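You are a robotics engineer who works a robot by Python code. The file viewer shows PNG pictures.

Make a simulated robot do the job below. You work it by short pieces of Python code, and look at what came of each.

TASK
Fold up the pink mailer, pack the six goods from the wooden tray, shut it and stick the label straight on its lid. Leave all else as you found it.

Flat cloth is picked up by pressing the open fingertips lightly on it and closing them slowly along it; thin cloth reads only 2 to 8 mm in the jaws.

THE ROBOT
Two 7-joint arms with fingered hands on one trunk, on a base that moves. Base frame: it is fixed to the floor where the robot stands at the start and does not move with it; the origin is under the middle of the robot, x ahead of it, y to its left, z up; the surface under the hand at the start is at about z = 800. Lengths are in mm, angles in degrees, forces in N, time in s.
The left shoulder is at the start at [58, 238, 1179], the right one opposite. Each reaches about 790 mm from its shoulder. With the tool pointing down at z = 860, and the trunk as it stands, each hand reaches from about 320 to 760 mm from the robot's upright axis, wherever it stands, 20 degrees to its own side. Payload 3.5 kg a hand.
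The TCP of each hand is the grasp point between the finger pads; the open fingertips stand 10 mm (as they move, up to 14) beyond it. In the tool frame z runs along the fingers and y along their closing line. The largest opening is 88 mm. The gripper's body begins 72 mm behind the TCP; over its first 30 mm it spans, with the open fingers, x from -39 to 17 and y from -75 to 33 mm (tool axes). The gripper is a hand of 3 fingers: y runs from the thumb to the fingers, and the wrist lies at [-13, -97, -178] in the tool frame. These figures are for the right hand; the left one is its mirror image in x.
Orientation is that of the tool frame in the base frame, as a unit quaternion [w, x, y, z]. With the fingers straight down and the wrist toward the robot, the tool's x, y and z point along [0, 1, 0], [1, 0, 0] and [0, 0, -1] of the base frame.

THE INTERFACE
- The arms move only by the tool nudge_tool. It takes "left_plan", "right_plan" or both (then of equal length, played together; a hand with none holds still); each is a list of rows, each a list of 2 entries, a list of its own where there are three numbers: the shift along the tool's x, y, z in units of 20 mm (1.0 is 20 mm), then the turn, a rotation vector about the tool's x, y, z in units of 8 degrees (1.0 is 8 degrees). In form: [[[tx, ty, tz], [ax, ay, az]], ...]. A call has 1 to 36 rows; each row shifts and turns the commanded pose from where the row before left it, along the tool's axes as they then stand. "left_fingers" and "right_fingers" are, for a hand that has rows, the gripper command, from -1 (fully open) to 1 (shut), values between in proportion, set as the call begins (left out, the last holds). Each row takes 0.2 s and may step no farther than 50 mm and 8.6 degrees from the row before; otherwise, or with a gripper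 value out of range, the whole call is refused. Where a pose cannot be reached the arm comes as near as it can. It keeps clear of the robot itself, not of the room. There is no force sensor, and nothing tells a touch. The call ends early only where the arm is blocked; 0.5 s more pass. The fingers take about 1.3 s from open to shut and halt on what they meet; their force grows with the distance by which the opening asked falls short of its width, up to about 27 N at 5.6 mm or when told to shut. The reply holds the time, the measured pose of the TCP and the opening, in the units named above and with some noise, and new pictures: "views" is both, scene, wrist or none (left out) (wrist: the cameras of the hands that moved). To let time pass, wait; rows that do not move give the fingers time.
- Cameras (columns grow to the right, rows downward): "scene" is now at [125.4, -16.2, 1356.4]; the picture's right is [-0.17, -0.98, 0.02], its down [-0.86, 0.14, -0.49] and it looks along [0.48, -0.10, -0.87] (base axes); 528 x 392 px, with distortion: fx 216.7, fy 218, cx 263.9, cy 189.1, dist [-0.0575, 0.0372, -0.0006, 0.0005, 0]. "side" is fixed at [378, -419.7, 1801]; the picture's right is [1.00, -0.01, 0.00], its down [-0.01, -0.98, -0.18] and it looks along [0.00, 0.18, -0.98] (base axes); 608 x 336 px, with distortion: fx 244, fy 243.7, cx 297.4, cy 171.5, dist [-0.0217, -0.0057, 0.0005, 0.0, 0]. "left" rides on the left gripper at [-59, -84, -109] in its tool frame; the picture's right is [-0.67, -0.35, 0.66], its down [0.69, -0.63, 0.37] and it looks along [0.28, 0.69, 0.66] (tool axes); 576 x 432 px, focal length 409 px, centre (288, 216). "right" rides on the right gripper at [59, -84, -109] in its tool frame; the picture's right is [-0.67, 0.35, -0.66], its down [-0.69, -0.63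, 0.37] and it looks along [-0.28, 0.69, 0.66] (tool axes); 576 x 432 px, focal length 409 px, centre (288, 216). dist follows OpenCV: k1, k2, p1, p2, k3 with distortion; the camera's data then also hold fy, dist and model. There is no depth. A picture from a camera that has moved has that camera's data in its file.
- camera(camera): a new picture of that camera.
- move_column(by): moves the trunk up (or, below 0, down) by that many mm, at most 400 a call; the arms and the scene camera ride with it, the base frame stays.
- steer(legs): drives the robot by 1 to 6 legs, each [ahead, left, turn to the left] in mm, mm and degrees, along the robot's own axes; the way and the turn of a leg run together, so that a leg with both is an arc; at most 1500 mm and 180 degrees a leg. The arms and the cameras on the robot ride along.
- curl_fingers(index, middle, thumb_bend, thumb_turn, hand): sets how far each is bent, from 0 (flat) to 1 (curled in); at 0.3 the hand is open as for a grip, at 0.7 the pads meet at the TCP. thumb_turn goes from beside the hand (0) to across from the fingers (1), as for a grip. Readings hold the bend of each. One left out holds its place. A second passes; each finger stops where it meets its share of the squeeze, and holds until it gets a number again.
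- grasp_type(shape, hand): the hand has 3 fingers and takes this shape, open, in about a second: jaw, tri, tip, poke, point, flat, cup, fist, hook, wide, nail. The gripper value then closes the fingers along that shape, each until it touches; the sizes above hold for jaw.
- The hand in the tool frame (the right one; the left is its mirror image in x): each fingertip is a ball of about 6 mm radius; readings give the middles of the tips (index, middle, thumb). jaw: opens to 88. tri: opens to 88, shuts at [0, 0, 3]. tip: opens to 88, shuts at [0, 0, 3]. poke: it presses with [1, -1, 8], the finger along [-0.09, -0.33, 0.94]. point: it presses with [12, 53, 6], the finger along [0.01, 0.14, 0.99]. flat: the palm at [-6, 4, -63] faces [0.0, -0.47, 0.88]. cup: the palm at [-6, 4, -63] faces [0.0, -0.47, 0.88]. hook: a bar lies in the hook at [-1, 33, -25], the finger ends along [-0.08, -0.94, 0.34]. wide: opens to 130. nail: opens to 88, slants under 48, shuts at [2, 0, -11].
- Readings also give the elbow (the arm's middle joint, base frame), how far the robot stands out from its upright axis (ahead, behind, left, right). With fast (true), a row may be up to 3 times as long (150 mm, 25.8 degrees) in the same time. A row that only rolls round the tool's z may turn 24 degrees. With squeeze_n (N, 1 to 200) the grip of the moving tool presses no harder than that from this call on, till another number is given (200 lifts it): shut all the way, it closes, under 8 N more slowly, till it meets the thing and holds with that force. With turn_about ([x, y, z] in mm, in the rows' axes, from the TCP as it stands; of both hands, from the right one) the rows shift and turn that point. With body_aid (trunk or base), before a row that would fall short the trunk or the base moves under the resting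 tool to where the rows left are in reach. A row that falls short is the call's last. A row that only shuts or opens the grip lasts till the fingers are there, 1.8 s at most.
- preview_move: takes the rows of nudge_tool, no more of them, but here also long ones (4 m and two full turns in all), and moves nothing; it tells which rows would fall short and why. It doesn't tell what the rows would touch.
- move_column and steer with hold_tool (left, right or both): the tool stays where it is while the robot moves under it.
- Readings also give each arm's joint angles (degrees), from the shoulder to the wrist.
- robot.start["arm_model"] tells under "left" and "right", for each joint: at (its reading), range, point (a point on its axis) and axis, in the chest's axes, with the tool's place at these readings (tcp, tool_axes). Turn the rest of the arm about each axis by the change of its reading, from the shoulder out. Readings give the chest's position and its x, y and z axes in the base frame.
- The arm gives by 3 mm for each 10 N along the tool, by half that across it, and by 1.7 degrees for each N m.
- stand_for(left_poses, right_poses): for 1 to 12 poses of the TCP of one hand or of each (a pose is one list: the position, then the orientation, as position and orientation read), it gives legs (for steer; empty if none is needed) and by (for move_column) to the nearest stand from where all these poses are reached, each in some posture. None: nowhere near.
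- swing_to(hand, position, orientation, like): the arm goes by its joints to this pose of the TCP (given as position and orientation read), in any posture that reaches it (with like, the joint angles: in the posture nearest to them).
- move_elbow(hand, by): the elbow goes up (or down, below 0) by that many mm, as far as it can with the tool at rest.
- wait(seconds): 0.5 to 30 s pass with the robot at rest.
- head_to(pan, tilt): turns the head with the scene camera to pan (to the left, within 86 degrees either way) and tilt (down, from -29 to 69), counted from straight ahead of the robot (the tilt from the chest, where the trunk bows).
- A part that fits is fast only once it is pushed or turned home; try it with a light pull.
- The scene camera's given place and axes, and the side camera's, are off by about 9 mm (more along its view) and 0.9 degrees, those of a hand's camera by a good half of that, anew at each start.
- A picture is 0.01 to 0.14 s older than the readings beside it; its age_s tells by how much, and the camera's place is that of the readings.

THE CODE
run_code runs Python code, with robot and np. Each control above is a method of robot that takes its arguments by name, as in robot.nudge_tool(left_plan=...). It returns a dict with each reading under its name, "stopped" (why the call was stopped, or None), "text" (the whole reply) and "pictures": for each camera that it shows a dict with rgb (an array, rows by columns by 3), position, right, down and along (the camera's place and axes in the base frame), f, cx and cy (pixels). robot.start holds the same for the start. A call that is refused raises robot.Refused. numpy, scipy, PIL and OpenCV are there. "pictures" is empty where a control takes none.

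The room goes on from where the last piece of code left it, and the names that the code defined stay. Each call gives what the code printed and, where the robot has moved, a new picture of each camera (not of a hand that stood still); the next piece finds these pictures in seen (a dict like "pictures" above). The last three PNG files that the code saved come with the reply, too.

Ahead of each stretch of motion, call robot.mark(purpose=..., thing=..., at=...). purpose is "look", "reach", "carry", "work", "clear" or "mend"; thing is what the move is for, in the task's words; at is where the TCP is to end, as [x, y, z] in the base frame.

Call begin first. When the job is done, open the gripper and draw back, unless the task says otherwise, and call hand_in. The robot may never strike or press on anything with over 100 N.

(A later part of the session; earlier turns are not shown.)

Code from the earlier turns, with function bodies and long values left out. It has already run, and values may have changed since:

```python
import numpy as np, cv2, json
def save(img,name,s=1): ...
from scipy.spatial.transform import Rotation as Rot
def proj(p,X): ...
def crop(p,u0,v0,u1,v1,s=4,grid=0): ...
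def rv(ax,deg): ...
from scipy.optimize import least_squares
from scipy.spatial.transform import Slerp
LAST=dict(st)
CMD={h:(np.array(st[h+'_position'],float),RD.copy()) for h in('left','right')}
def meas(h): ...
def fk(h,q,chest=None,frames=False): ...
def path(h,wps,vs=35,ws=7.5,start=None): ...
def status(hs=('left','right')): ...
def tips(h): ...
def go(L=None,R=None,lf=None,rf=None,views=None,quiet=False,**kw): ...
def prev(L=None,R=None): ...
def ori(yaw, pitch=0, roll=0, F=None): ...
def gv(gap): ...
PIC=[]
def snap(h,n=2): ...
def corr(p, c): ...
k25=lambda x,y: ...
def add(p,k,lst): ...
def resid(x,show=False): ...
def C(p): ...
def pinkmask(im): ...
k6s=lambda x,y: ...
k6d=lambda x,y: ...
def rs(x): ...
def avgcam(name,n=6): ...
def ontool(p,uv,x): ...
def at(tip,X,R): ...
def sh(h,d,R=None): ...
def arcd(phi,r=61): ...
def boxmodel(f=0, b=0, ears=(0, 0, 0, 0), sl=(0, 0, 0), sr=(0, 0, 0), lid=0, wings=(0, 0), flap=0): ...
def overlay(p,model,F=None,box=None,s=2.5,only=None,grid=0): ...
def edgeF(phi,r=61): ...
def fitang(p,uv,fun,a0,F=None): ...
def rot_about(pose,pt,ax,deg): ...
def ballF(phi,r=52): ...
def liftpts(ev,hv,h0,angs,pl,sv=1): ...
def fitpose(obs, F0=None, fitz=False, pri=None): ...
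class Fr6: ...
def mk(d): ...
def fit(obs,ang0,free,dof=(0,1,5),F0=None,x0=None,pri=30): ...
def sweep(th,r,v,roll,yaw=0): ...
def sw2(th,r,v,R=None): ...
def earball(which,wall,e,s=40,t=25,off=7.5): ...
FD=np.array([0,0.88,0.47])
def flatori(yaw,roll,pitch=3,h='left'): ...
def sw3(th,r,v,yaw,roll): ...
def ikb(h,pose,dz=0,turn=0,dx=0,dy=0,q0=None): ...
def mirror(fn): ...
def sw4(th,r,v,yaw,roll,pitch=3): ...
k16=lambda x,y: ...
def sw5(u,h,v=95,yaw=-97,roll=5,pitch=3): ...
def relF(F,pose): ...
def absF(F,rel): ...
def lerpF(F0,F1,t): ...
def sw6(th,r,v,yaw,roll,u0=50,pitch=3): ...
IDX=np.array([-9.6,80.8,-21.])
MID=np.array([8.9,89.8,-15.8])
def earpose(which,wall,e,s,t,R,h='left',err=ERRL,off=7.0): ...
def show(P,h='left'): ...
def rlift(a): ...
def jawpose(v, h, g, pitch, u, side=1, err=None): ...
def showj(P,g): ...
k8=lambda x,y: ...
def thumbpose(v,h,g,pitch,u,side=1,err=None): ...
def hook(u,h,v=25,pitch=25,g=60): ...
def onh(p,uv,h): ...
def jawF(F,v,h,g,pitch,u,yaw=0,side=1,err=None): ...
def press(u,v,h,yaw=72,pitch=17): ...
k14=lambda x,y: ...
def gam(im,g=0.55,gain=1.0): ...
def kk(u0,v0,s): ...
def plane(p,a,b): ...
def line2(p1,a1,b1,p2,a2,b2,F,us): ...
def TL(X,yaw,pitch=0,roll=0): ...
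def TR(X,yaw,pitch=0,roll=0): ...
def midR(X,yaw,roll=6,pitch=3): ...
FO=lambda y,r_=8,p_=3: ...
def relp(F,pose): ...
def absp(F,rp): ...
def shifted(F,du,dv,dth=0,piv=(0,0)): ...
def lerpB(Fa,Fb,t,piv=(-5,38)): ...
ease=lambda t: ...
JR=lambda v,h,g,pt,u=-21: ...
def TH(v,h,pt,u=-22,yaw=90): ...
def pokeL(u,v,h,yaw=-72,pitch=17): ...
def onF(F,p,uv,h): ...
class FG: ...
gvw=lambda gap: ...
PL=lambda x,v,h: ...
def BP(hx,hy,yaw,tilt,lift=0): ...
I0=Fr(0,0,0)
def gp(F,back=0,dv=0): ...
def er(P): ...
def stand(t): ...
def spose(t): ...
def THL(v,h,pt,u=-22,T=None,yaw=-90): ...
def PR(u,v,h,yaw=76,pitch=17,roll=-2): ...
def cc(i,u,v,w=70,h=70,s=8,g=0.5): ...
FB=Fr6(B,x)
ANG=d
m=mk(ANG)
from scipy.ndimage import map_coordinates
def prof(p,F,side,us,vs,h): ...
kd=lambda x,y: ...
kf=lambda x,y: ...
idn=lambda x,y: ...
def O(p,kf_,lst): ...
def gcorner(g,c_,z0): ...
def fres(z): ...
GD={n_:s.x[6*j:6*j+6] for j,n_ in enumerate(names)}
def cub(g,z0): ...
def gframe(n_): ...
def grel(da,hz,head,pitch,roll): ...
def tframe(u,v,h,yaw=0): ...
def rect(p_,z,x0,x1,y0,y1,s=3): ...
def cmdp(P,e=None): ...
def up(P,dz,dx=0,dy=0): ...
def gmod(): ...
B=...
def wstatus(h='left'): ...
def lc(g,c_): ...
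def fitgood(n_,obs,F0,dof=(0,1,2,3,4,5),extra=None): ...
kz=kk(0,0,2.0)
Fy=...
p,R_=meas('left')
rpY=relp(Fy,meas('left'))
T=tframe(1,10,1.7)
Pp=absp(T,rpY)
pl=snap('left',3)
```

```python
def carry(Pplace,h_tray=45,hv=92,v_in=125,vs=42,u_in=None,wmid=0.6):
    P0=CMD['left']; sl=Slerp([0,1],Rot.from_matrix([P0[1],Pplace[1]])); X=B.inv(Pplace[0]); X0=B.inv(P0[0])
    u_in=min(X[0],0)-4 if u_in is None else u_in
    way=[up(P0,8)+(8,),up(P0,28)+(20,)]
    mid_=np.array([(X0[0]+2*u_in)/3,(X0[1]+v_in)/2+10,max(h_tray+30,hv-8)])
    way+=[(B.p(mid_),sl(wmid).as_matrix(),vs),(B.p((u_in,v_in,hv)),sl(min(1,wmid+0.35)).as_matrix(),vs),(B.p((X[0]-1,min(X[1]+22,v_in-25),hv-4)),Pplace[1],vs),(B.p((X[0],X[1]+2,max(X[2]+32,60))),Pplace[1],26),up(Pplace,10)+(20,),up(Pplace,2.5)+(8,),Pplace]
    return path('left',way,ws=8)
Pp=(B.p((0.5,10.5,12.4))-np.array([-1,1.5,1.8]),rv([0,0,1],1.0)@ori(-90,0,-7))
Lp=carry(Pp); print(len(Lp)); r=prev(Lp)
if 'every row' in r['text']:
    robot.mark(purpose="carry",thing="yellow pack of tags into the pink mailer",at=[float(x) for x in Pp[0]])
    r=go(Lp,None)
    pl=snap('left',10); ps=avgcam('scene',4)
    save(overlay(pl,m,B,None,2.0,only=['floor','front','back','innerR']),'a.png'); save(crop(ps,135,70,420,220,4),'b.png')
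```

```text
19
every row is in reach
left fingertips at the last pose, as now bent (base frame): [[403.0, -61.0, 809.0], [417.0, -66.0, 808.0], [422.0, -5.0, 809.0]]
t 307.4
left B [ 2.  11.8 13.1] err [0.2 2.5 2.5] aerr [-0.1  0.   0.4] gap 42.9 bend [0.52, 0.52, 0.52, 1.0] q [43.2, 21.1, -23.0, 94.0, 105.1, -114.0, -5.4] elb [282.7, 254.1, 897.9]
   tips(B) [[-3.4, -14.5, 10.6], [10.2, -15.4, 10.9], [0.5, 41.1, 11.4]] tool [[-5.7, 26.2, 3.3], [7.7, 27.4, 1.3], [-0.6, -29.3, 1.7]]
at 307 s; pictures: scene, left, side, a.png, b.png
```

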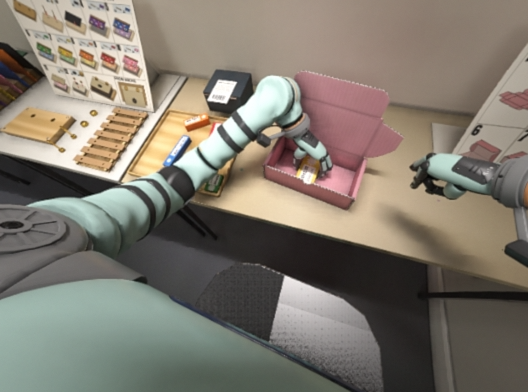

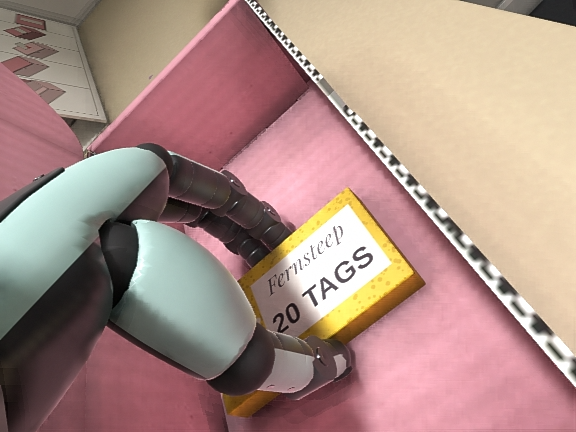

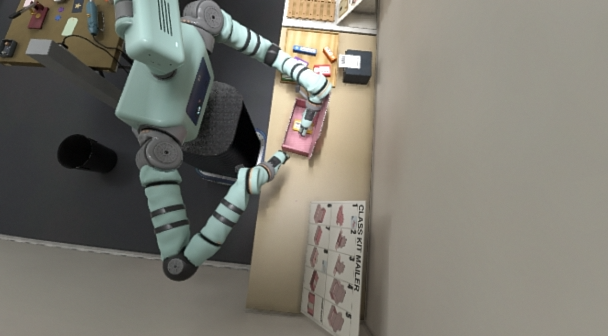

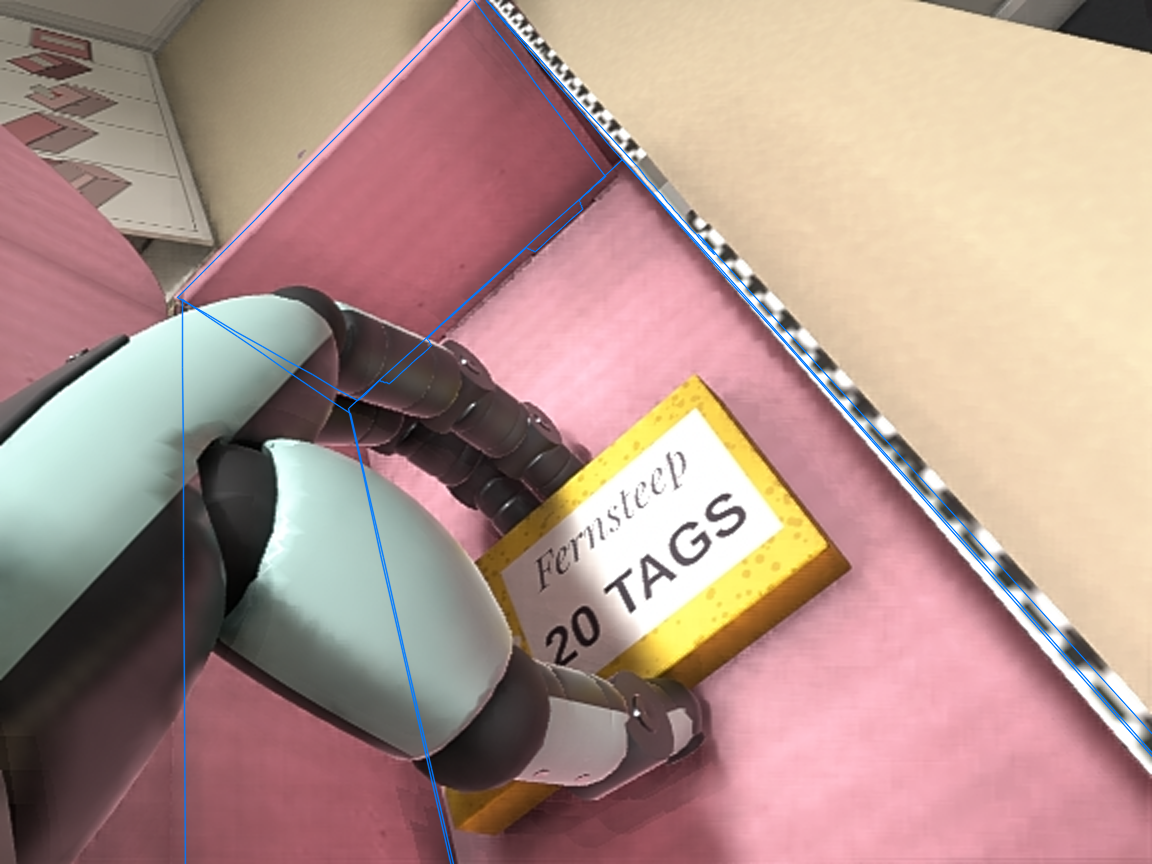

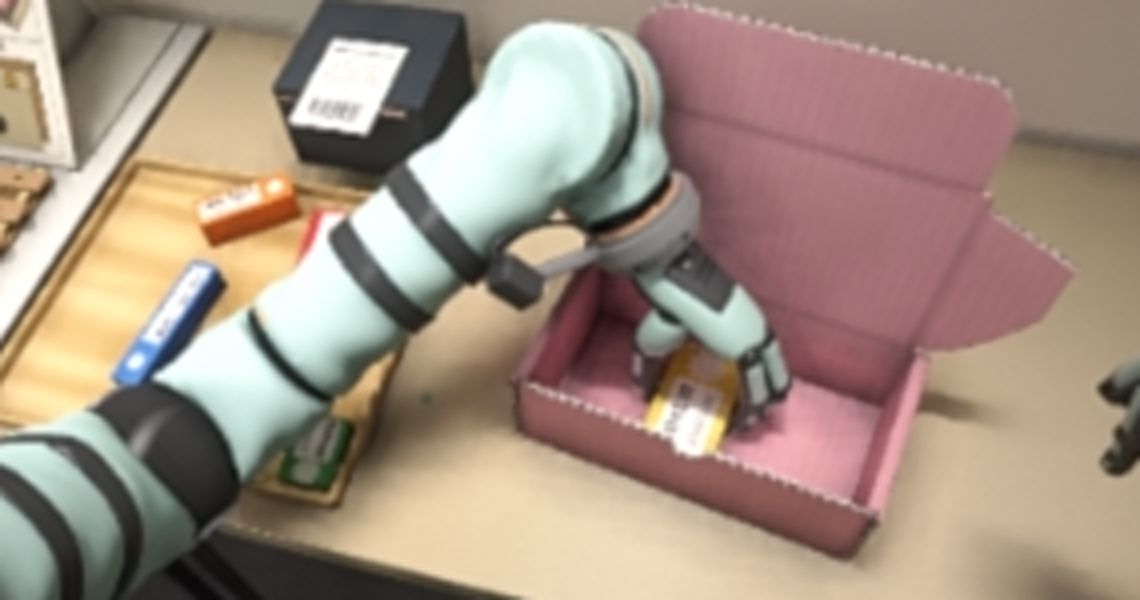

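```python
save(np.hstack([crop(gam(pl['rgb'],0.6),225,70,325,170,8,20),crop(gam(PIC[223]['rgb'],0.45),110,330,210,430,8,20)]),'a.png')
pd=avgcam('side',6); k6=kk(135,70,4)
x,d=fit([(ps,k6(986,190),'lid',2),(ps,k6(1076,268),'wR',6),(ps,k6(975,73),'flap',4),(ps,k6(690,5),'flap',3),(ps,k6(521,432),'floor',3),(ps,k6(851,559),'floor',2),(ps,k6(880,518),'outerR',2),(ps,k6(516,383),'outerL',2)],ANG,['lid','flap'],dof=(0,1,5),F0=FB)
save(crop(pd,270,60,350,170,9),'b.png')
q=LAST['left_joint angles']; print(B.inv(fk('left',q,frames=True)[2]).round(0))
```

```text
pose [1.7 0.9 0.  0.  0.  0.4] {'lid': -14.3, 'flap': -49.9} res [1.5 3.  4.8 0.2 1.6 1.5 1.4 0.7]
[[-397.  109.  320.]
 [-386.  176.  322.]
 [-337.  204.  252.]
 [-199.  255.   98.]
 [-114.  214.  113.]
 [  32.  111.  191.]
 [  27.   78.  147.]]
at 307 s; pictures: a.png, b.png
```

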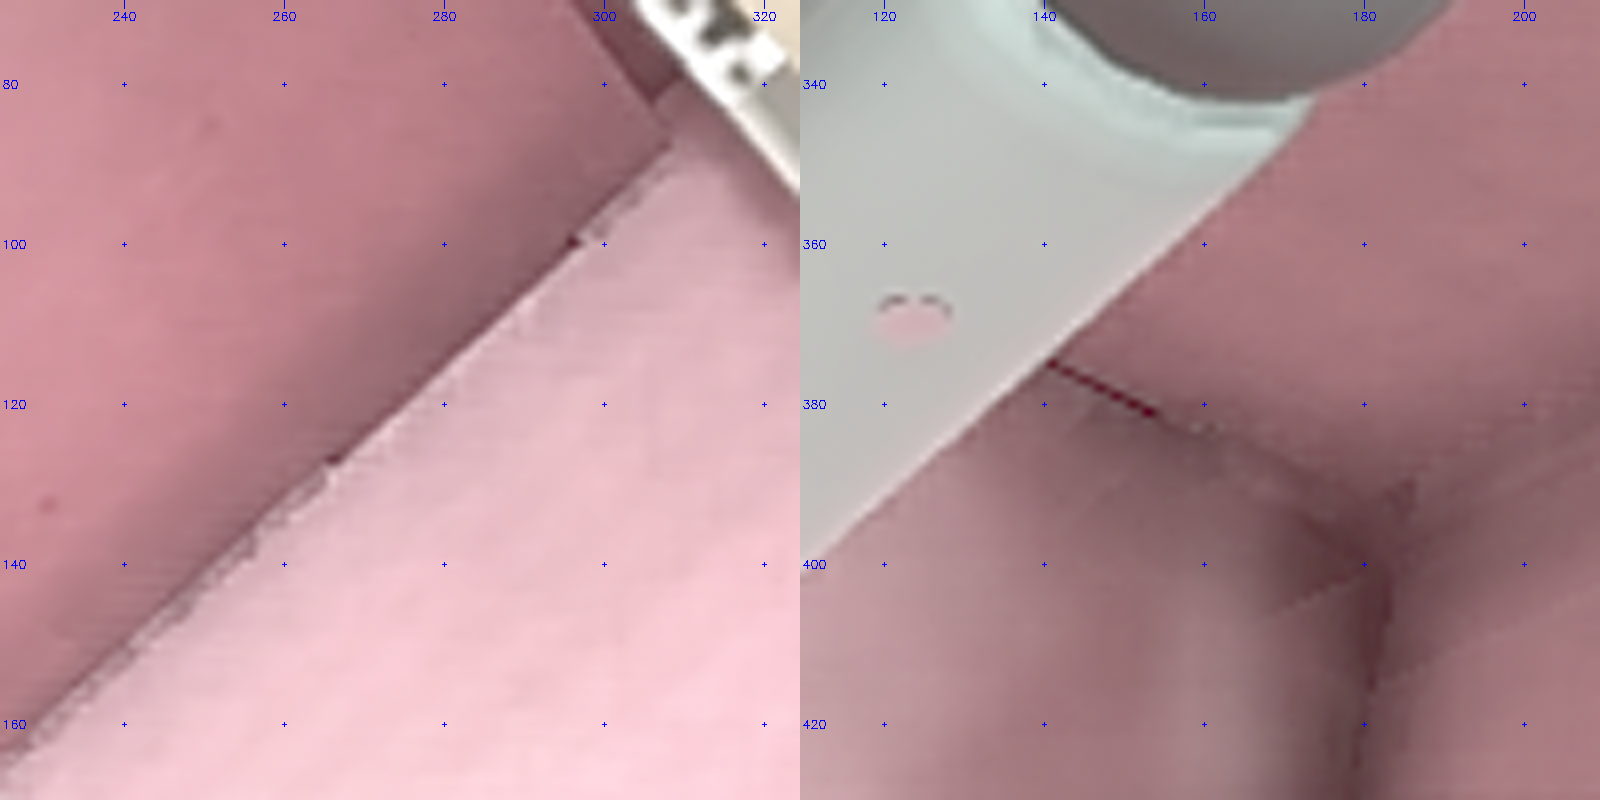

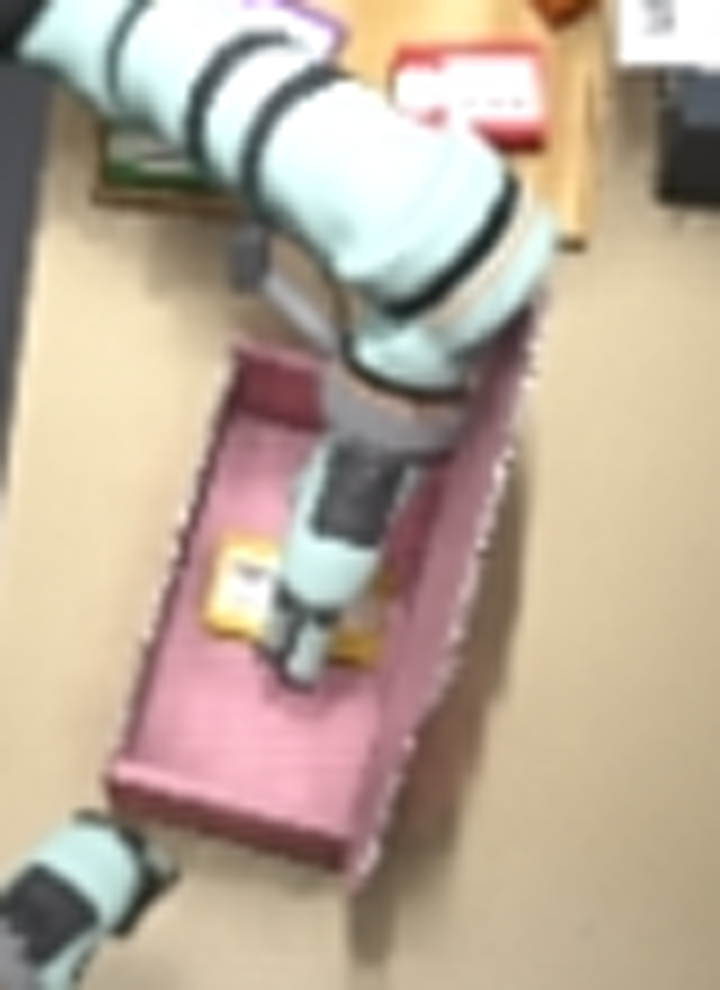

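```python
ERRL=np.array([-0.5,2.0,1.5])
FT_=np.array([2,37.0,3.])
def PF(u,v,h,pitch=15,roll=0): return at(FT_,np.array([u,v,h])-ERRL,ori(-90,pitch,roll))
P0=CMD['left']
Lp=[P0]+path('left',[up(P0,10)+(10,),(B.p((-8,16,55)),P0[1],24),(B.p((-16,45,92)),ori(-90,4,-6),28),PF(-16,80,96,12,-2)+(32,),PF(-16,101,83)+(16,)])
r=prev(Lp+[PF(-16,101,62)])
if 'every row' in r['text']:
    robot.mark(purpose="reach",thing="top of the left side wall of the pink mailer",at=[float(x) for x in Lp[-1][0]])
    r=go(Lp,None,lf=gv(60),squeeze_n=200)
    pl=snap('left',6); pr=snap('right',12); ps=avgcam('scene',4); pr_ref=pr
    save(overlay(pl,m,B,None,2.4,only=['floor','front','back','stripL','outerL']),'a.png'); save(crop(ps,135,60,420,220,4),'b.png'); save(crop(gam(pr['rgb'],0.7),150,40,240,105,9),'c.png')
```

```text
every row is in reach
left fingertips at the last pose, as now bent (base frame): [[417.0, 68.0, 859.0], [429.0, 64.0, 860.0], [434.0, 119.0, 845.0]]
t 310.9
left B [-19.4 138.7  76.1] err [-1.9  3.2  1.3] aerr [-0.2  0.   0.2] gap 60.1 bend [0.43, 0.42, 0.42, 0.99] q [30.9, 34.1, -1.2, 104.4, 129.2, -118.9, -15.7] elb [245.1, 347.6, 899.5]
   tips(B) [[-24.2, 103.2, 82.5], [-10.1, 102.7, 82.1], [-19.2, 173.6, 63.7]] tool [[-4.9, 35.9, 3.1], [9.2, 36.3, 3.6], [0.3, -36.9, 2.8]]
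at 311 s; pictures: scene, left, side, a.png, b.png, c.png
```

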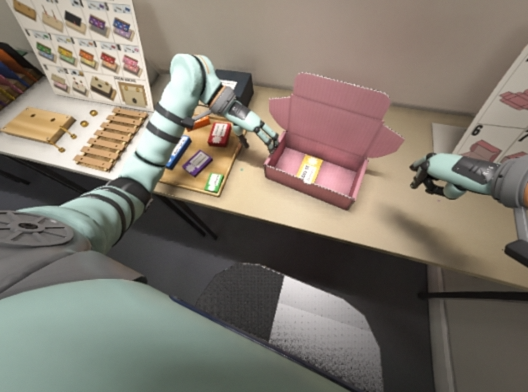

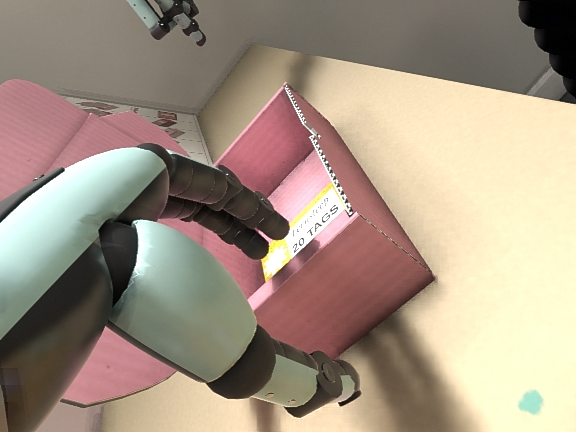

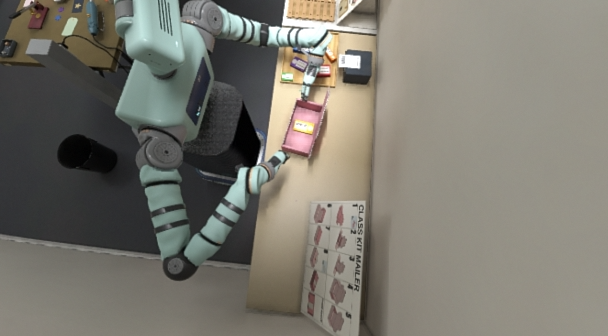

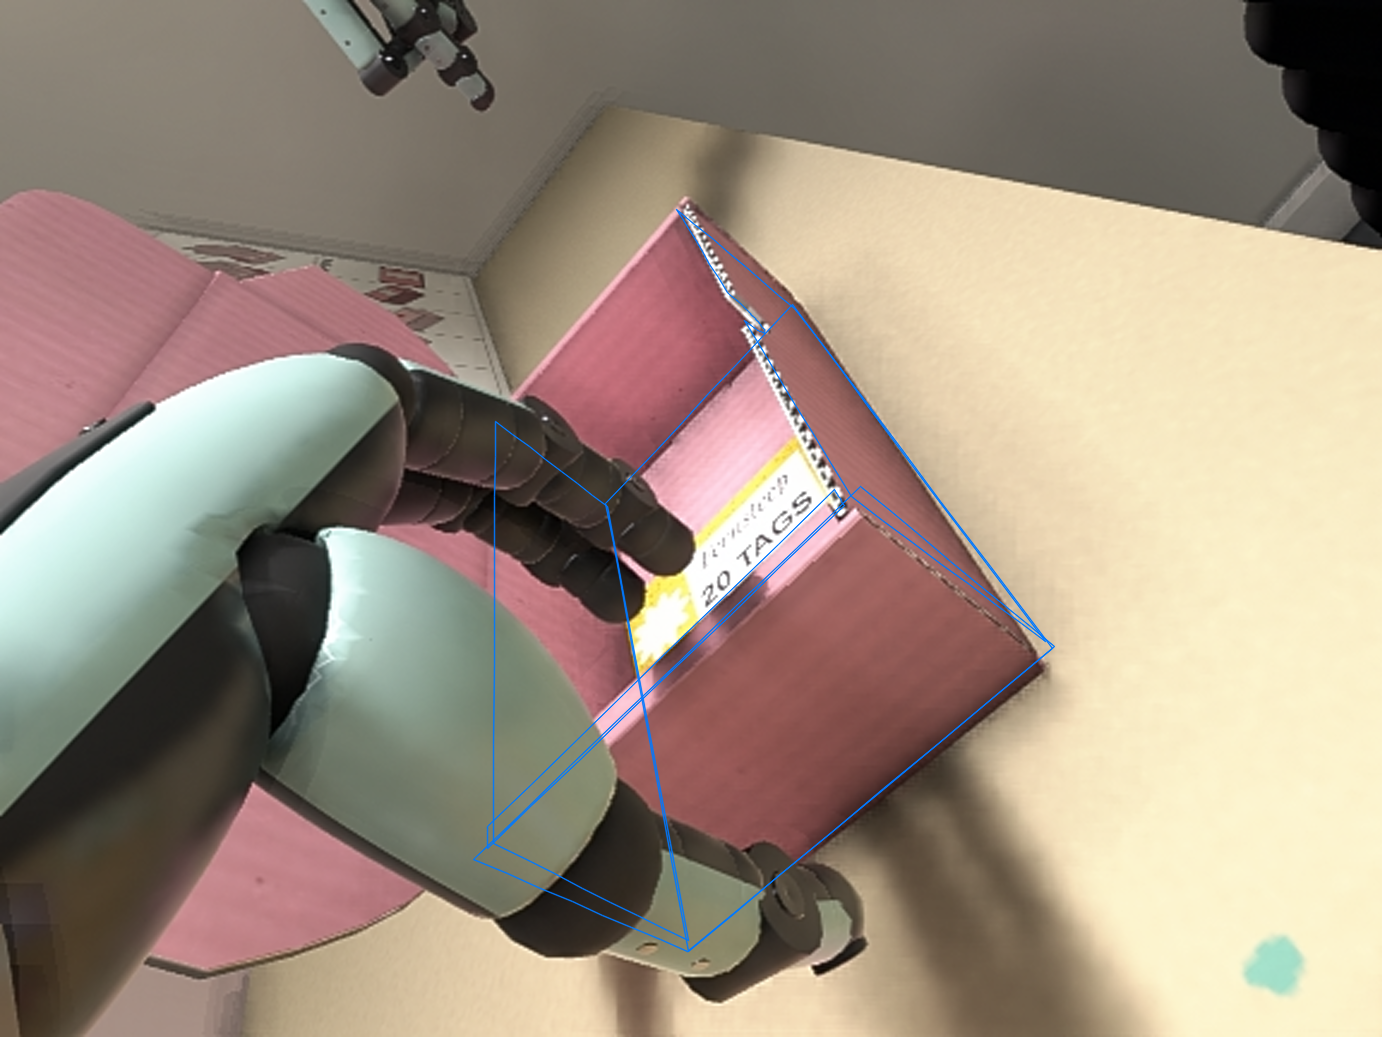

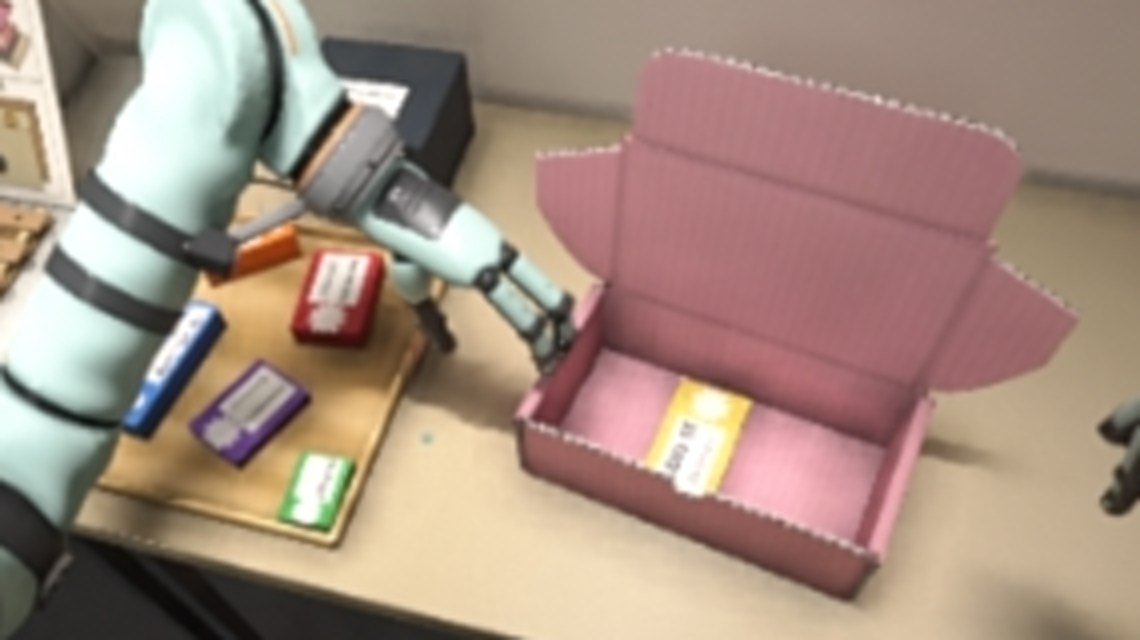

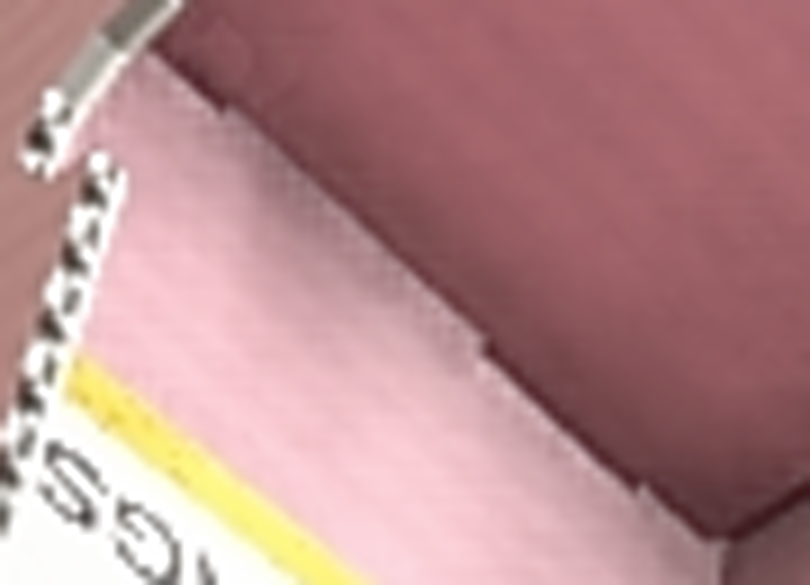

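```python
save(np.hstack([crop(gam(pl['rgb'],1.0),240,195,380,320,7,20),crop(gam(pr['rgb'],0.8),40,0,400,300,2.92,20)[:875]]),'a.png')
kz=kk(0,0,2.4); k6=kk(135,60,4)
obs=[(pl,kz(1042,667),'floor',3),(pl,kz(860,511),'outerL',2),(pl,kz(687,199),'outerR',2),(pl,kz(797,305),'floor',2),(pl,kz(216,272),'lid',2),(pl,kz(318,266),'wR',6),
(ps,k6(525,472),'floor',3),(ps,k6(851,598),'floor',2),(ps,k6(881,557),'outerR',2),(ps,k6(516,421),'outerL',2),(ps,k6(633,135),'lid',1),(ps,k6(992,241),'lid',2),(ps,k6(536,154),'wL',6),(ps,k6(1078,319),'wR',6)]
x,d=fit(obs,ANG,['lid','wL','wR'],dof=(0,1,2,5),F0=FB)
for uv in((595,721),(636,683),(760,570),(829,508)): print(onh(pl,kz(*uv),63.5).round(1),onh(pl,kz(*uv),64.5).round(1))
```

```text
pose [ 2.  -0.4  0.2  0.   0.  -1.1] {'lid': -12.0, 'wL': 2.3, 'wR': 5.3} res [0.2 1.8 1.2 0.5 3.1 0.9 0.4 1.8 1.1 0.8 2.5 1.2 0.5 0.4]
[ 16.1 101.7  63.5] [ 15.1 103.2  64.5]
[  3.4 102.2  63.5] [  2.5 103.7  64.5]
[-32.  103.9  63.5] [-32.6 105.4  64.5]
[-49.9 105.   63.5] [-50.2 106.5  64.5]
at 311 s; pictures: none, as the robot has not moved
```

```python
for h0 in(-3,-2,-1,0,1):
    b1=onh(pl,kz(1042,669),h0); b2=onh(pl,kz(800,863),h0); t1=onh(pl,kz(863,517),h0+63.3); t2=onh(pl,kz(612,745),h0+63.3)
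    f_=lambda a,b: a[1]+(b[1]-a[1])*(-17-a[0])/(b[0]-a[0])
    i1=onh(pl,kz(595,721),h0+64.2); i2=onh(pl,kz(829,508),h0+64.2)
    print(h0,'bottom',f_(b1,b2).round(1),'top',f_(t1,t2).round(1),'inner',f_(i1,i2).round(1))
save(crop(gam(pr['rgb'],0.8),160,0,290,80,10,10),'a.png')
print(proj(C(pr),B.p(tips('left'))))
```

```text
-3 bottom 105.6 top 108.6 inner 100.0
-2 bottom 106.5 top 109.9 inner 101.5
-1 bottom 107.4 top 111.3 inner 102.9
0 bottom 108.2 top 112.7 inner 104.4
1 bottom 109.1 top 114.1 inner 105.8
[[229.71649197 -13.39425223]
 [241.07933192   0.90199051]
 [224.1198412  -33.97637806]]
at 311 s; pictures: a.png
```

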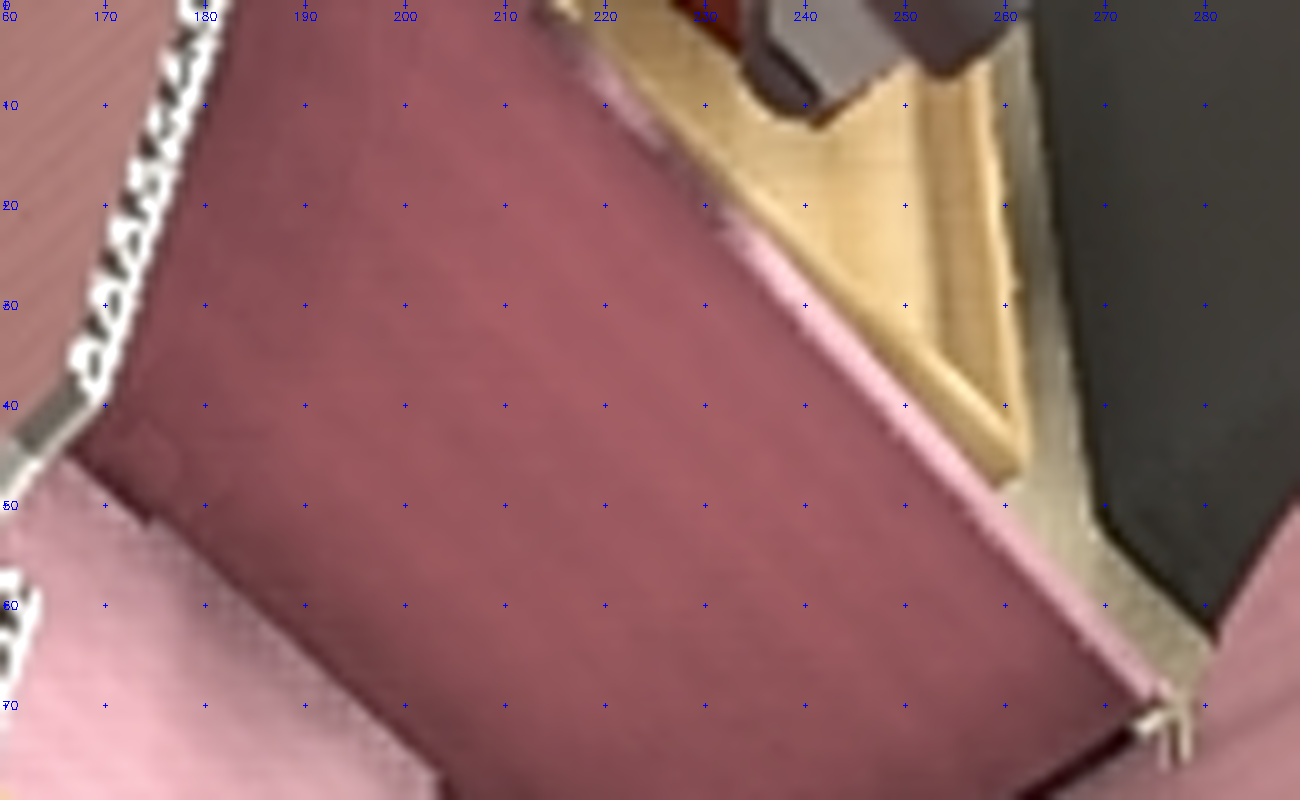

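```python
for off in((0,0),(1,-4)):
    o_=np.array(off)
    print(line2(pl,kz(595,721),kz(829,508),pr,tuple(np.array((231.5,22.7))+o_),tuple(np.array((272,68.3))+o_),B,[-24,-10]))
```

```text
[[-24.0, 102.8, 62.9], [-10.0, 102.2, 62.9]]
[[-24.0, 105.5, 64.7], [-10.0, 104.9, 64.8]]
at 311 s; pictures: none, as the robot has not moved
```

```python
Lp=[PF(-16,102,75),PF(-16,102.2,69.5),PF(-16,102.2,65),PF(-16,102.2,61.5)]
robot.mark(purpose="work",thing="top of the left side wall of the pink mailer (press the tabs home)",at=[float(x) for x in Lp[-1][0]])
r=go(Lp,None)
pl=snap('left',4); pr=snap('right',12)
save(np.hstack([crop(gam(p_['rgb'],0.7),150,0,280,105,7) for p_ in(pr_ref,pr)]),'c.png'); save(crop(gam(pl['rgb'],0.8),200,150,400,330,5,20),'a.png')
```

```text
t 312.6
left B [-18.9 138.1  55.1] err [-1.4  1.4  1.8] aerr [-0.1  0.1  0.2] gap 61.1 bend [0.43, 0.43, 0.42, 0.99] q [29.3, 32.4, -1.4, 102.8, 126.7, -118.6, -18.9] elb [233.6, 339.8, 892.1]
   tips(B) [[-25.0, 103.1, 60.8], [-9.9, 103.3, 60.5], [-18.8, 173.0, 42.8]] tool [[-6.2, 35.2, 3.6], [8.9, 35.0, 3.8], [0.3, -36.9, 2.8]]
at 313 s; pictures: scene, left, side, c.png, a.png
```

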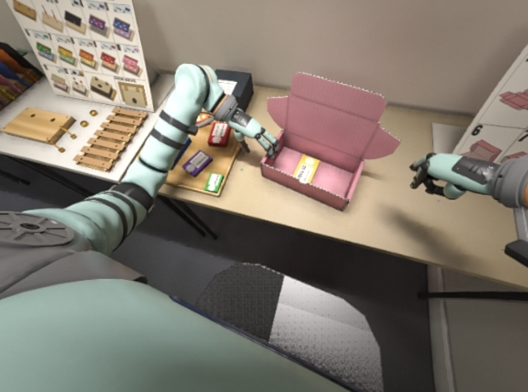

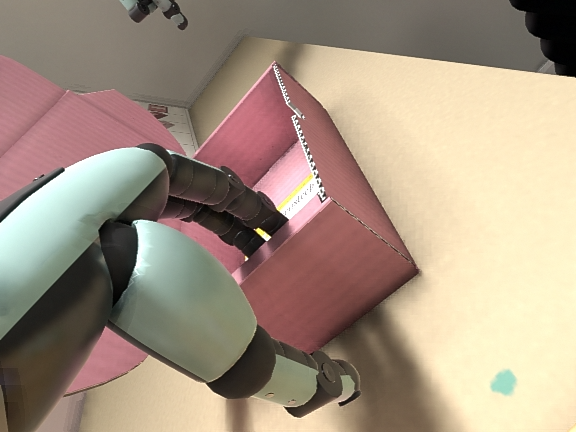

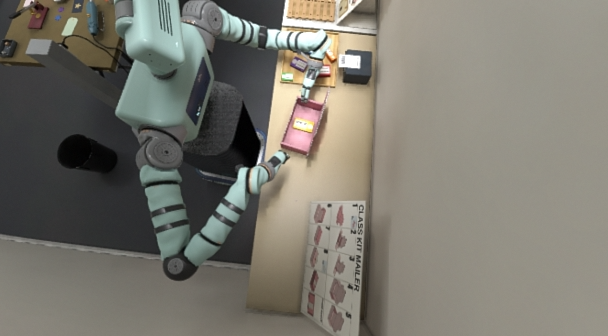

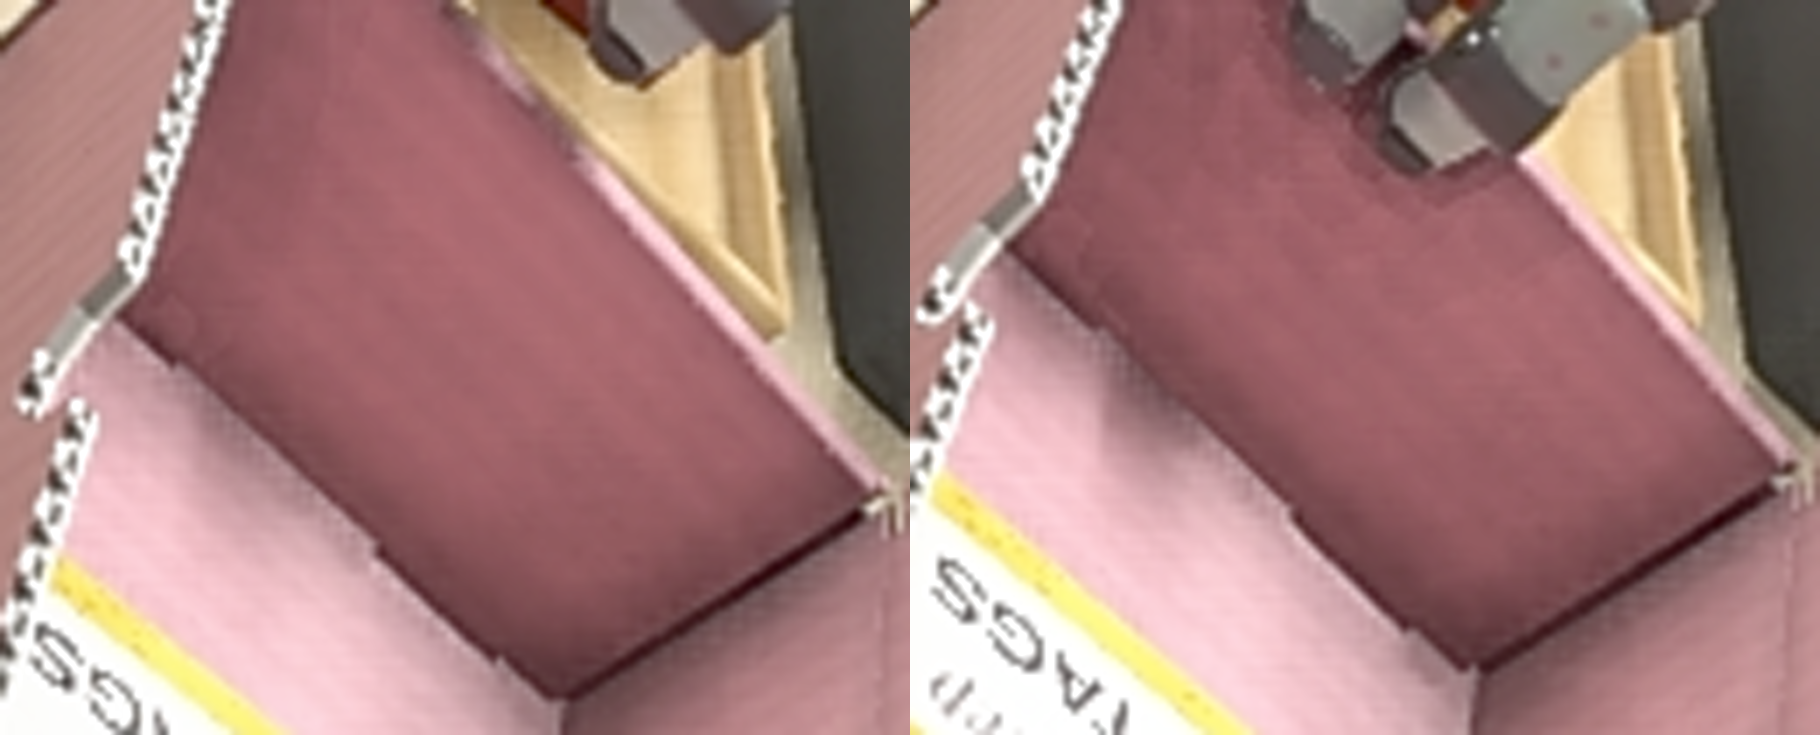

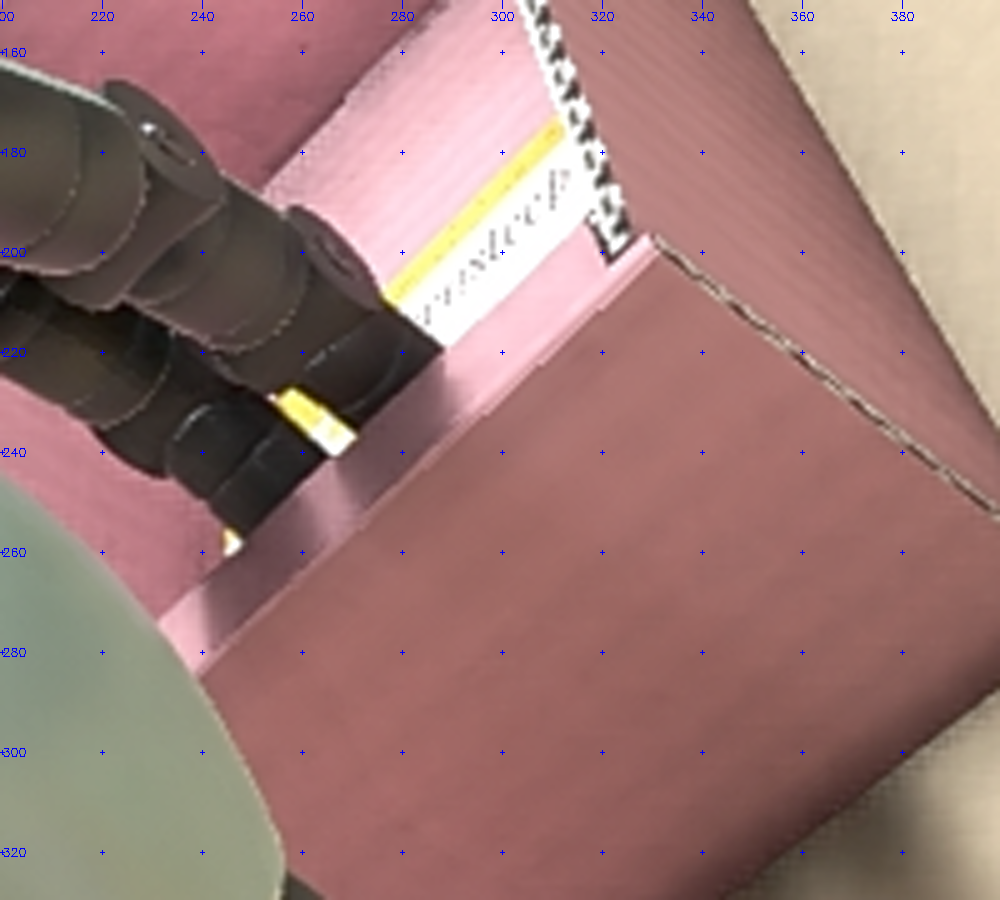

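```python
for h_ in(62,63,64,65): print(h_,[onh(pl,uv,h_).round(1).tolist() for uv in((231,274),(288,219),(317,193))])
status(['left'])
ps=avgcam('scene',6); pd=avgcam('side',4); save(crop(ps,235,60,420,220,6),'b.png')
```

```text
62 [[6.6, 105.9, 62.0], [-31.4, 107.5, 62.0], [-48.5, 109.4, 62.0]]
63 [[5.5, 107.7, 63.0], [-32.0, 109.3, 63.0], [-48.9, 111.2, 63.0]]
64 [[4.4, 109.5, 64.0], [-32.6, 111.1, 64.0], [-49.3, 112.9, 64.0]]
65 [[3.3, 111.3, 65.0], [-33.3, 112.9, 65.0], [-49.7, 114.7, 65.0]]
left B [-18.9 138.1  55.1] err [-1.4  1.4  1.8] aerr [-0.1  0.1  0.2] gap 61.1 bend [0.43, 0.43, 0.42, 0.99] q [29.3, 32.4, -1.4, 102.8, 126.7, -118.6, -18.9] elb [233.6, 339.8, 892.1]
   tips(B) [[-25.0, 103.1, 60.8], [-9.9, 103.3, 60.5], [-18.8, 173.0, 42.8]] tool [[-6.2, 35.2, 3.6], [8.9, 35.0, 3.8], [0.3, -36.9, 2.8]]
at 313 s; pictures: b.png
```

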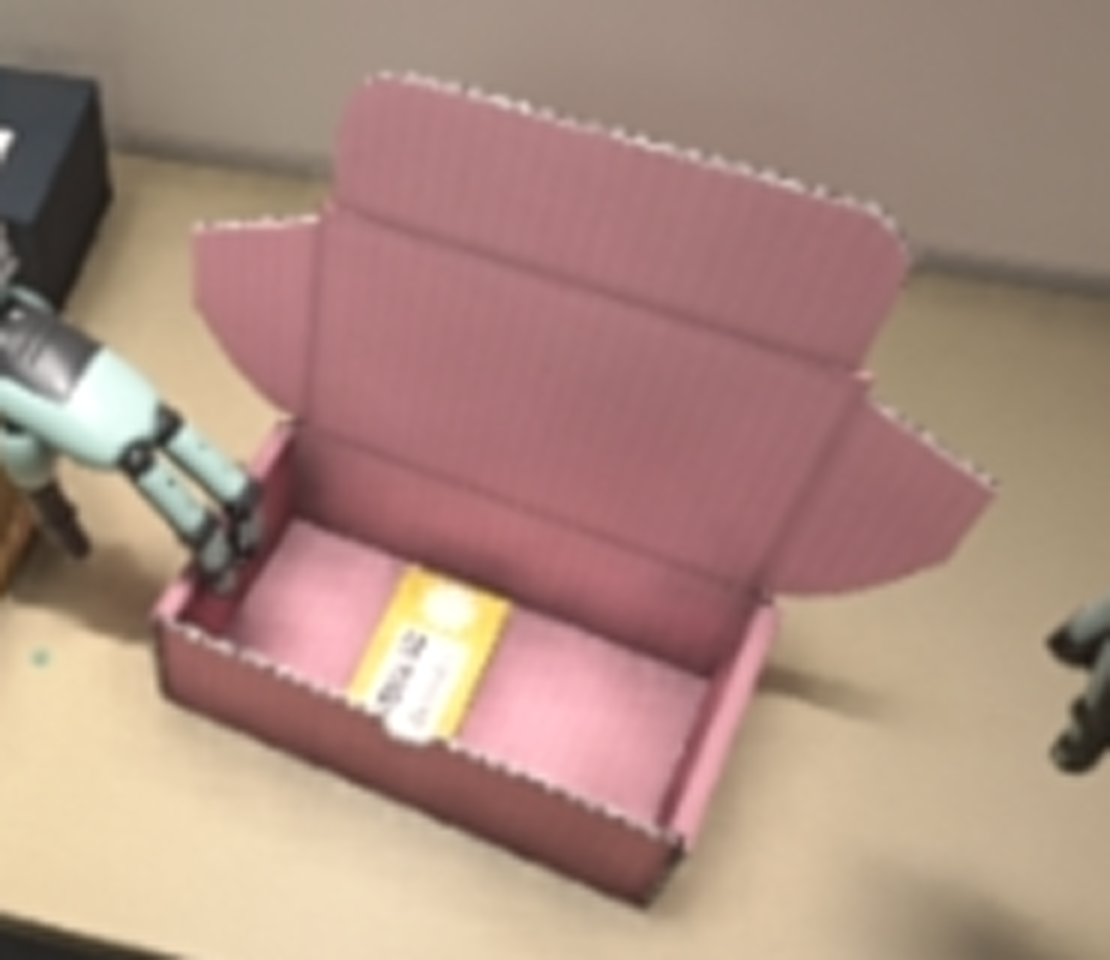

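```python
F_prev=Fr6(FB,x); k7=kk(235,60,6)
obs=[(pl,(417,270),'floor',3),(pl,(330,197),'outerL',2),(pl,(275,61),'outerR',2),
(ps,k7(165,696),'floor',3),(ps,k7(646,906),'floor',2),(ps,k7(688,845),'outerR',2),(ps,k7(153,612),'outerL',2),(ps,k7(333,203),'lid',1),(ps,k7(868,373),'lid',2),(ps,k7(191,228),'wL',6),(ps,k7(998,488),'wR',6)]
x2,d=fit(obs,d,['lid','wL','wR'],dof=(0,1,5),F0=F_prev); F_now=Fr6(F_prev,x2)
for F_ in(F_prev,F_now): print(B.inv(F_.p([(-17,100,64),(-17,-100,64)])).round(1))
print(FD,MID,IDX)
save(np.hstack([crop(gam(PIC[191+2]['rgb'],0.6),270,250,340,320,8),crop(gam(PIC[198]['rgb'],0.6),90,125,160,195,8),crop(gam(PIC[197]['rgb'],0.6),485,205,555,275,8)]),'a.png')
```

```text
pose [-3.1  7.6  0.   0.   0.  -2.2] {'lid': -12.1, 'wL': 6.0, 'wR': 1.0} res [0.5 1.2 0.8 0.9 1.3 0.9 2.2 1.4 1.  0.6 0.3]
[[ -13.    99.9   62.5]
 [ -17.  -100.    62.5]]
[[-12.1 108.1  62.5]
 [-23.6 -91.6  62.5]]
[0.   0.88 0.47] [  8.9  89.8 -15.8] [ -9.6  80.8 -21. ]
at 313 s; pictures: a.png
```

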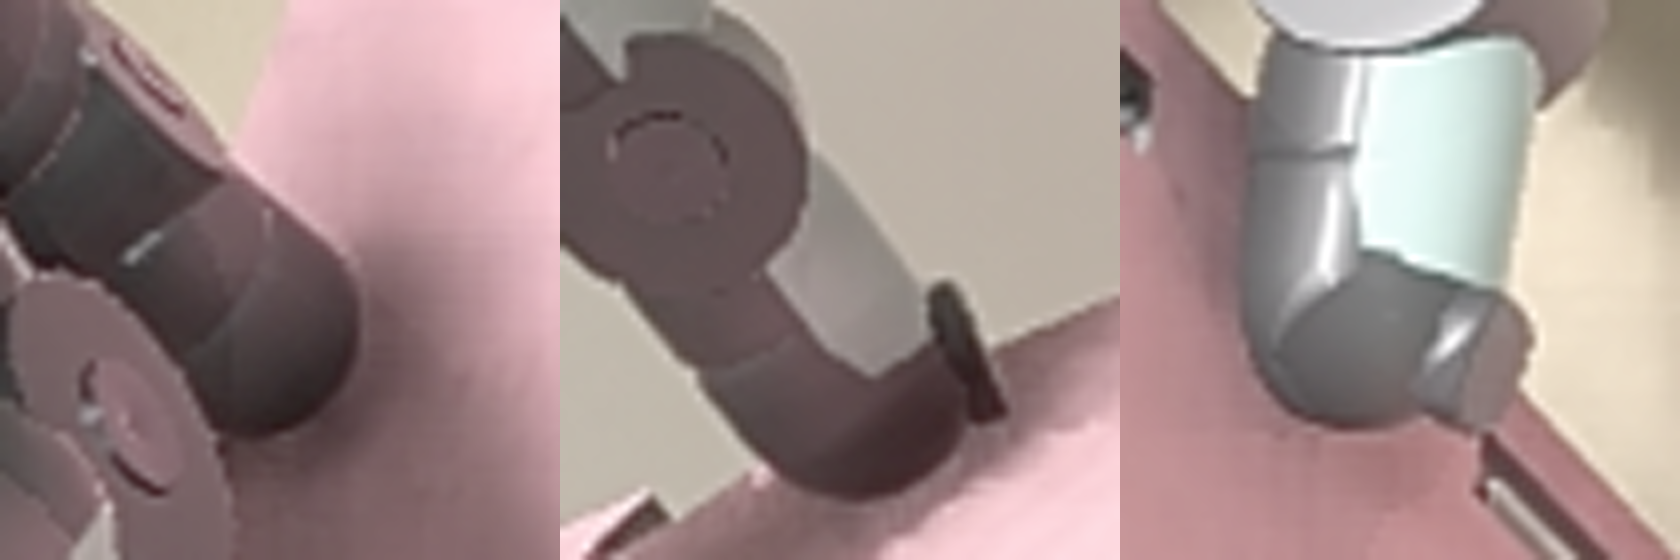

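```python
def stepprof(p,F,side,ulist):
    q=C(p); g=p['rgb'].astype(float)[:,:,1]; hs=np.arange(-8,10,0.1); out=[]
    for u0,u1 in ulist:
        us=np.linspace(u0,u1,14); y=[]
        for h_ in hs:
            uv=proj(q,F.p(np.c_[us,np.full(14,side*99.3),np.full(14,h_)])); y.append(map_coordinates(g,[uv[:,1],uv[:,0]],order=1).mean())
        y=np.array(y); dy=-np.gradient(y); i=np.argmax(dy); w=np.clip(dy[max(0,i-15):i+16],0,None)**2
        out.append(round(float((hs[max(0,i-15):i+16]*w).sum()/w.sum()),2))
    return out
UL=[(-34,-24),(-15,-5),(5,15),(25,35),(43,48)]
print('left before',stepprof(pr_ref,F_prev,1,UL)); print('left after',stepprof(pr,F_now,1,UL))
print('right',stepprof(PIC[227],FB,-1,UL) if PIC[227]['hand']=='left' else None,[ (i,PIC[i]['hand']) for i in range(225,len(PIC))])
save(np.hstack([crop(gam(pr_ref['rgb'],0.8),160,40,240,105,11),crop(gam(pr['rgb'],0.8),160,35,240,100,11)]),'c.png')
```

```text
left before [1.26, 5.34, 5.44, 3.71, 5.46]
left after [3.6, -5.1, 5.55, 3.91, 5.7]
right [2.47, 3.43, 3.32, 2.46, 3.58] [(225, 'left'), (226, 'right'), (227, 'left'), (228, 'right'), (229, 'left'), (230, 'left'), (231, 'left'), (232, 'left'), (233, 'left'), (234, 'right'), (235, 'left'), (236, 'right')]
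at 313 s; pictures: c.png
```

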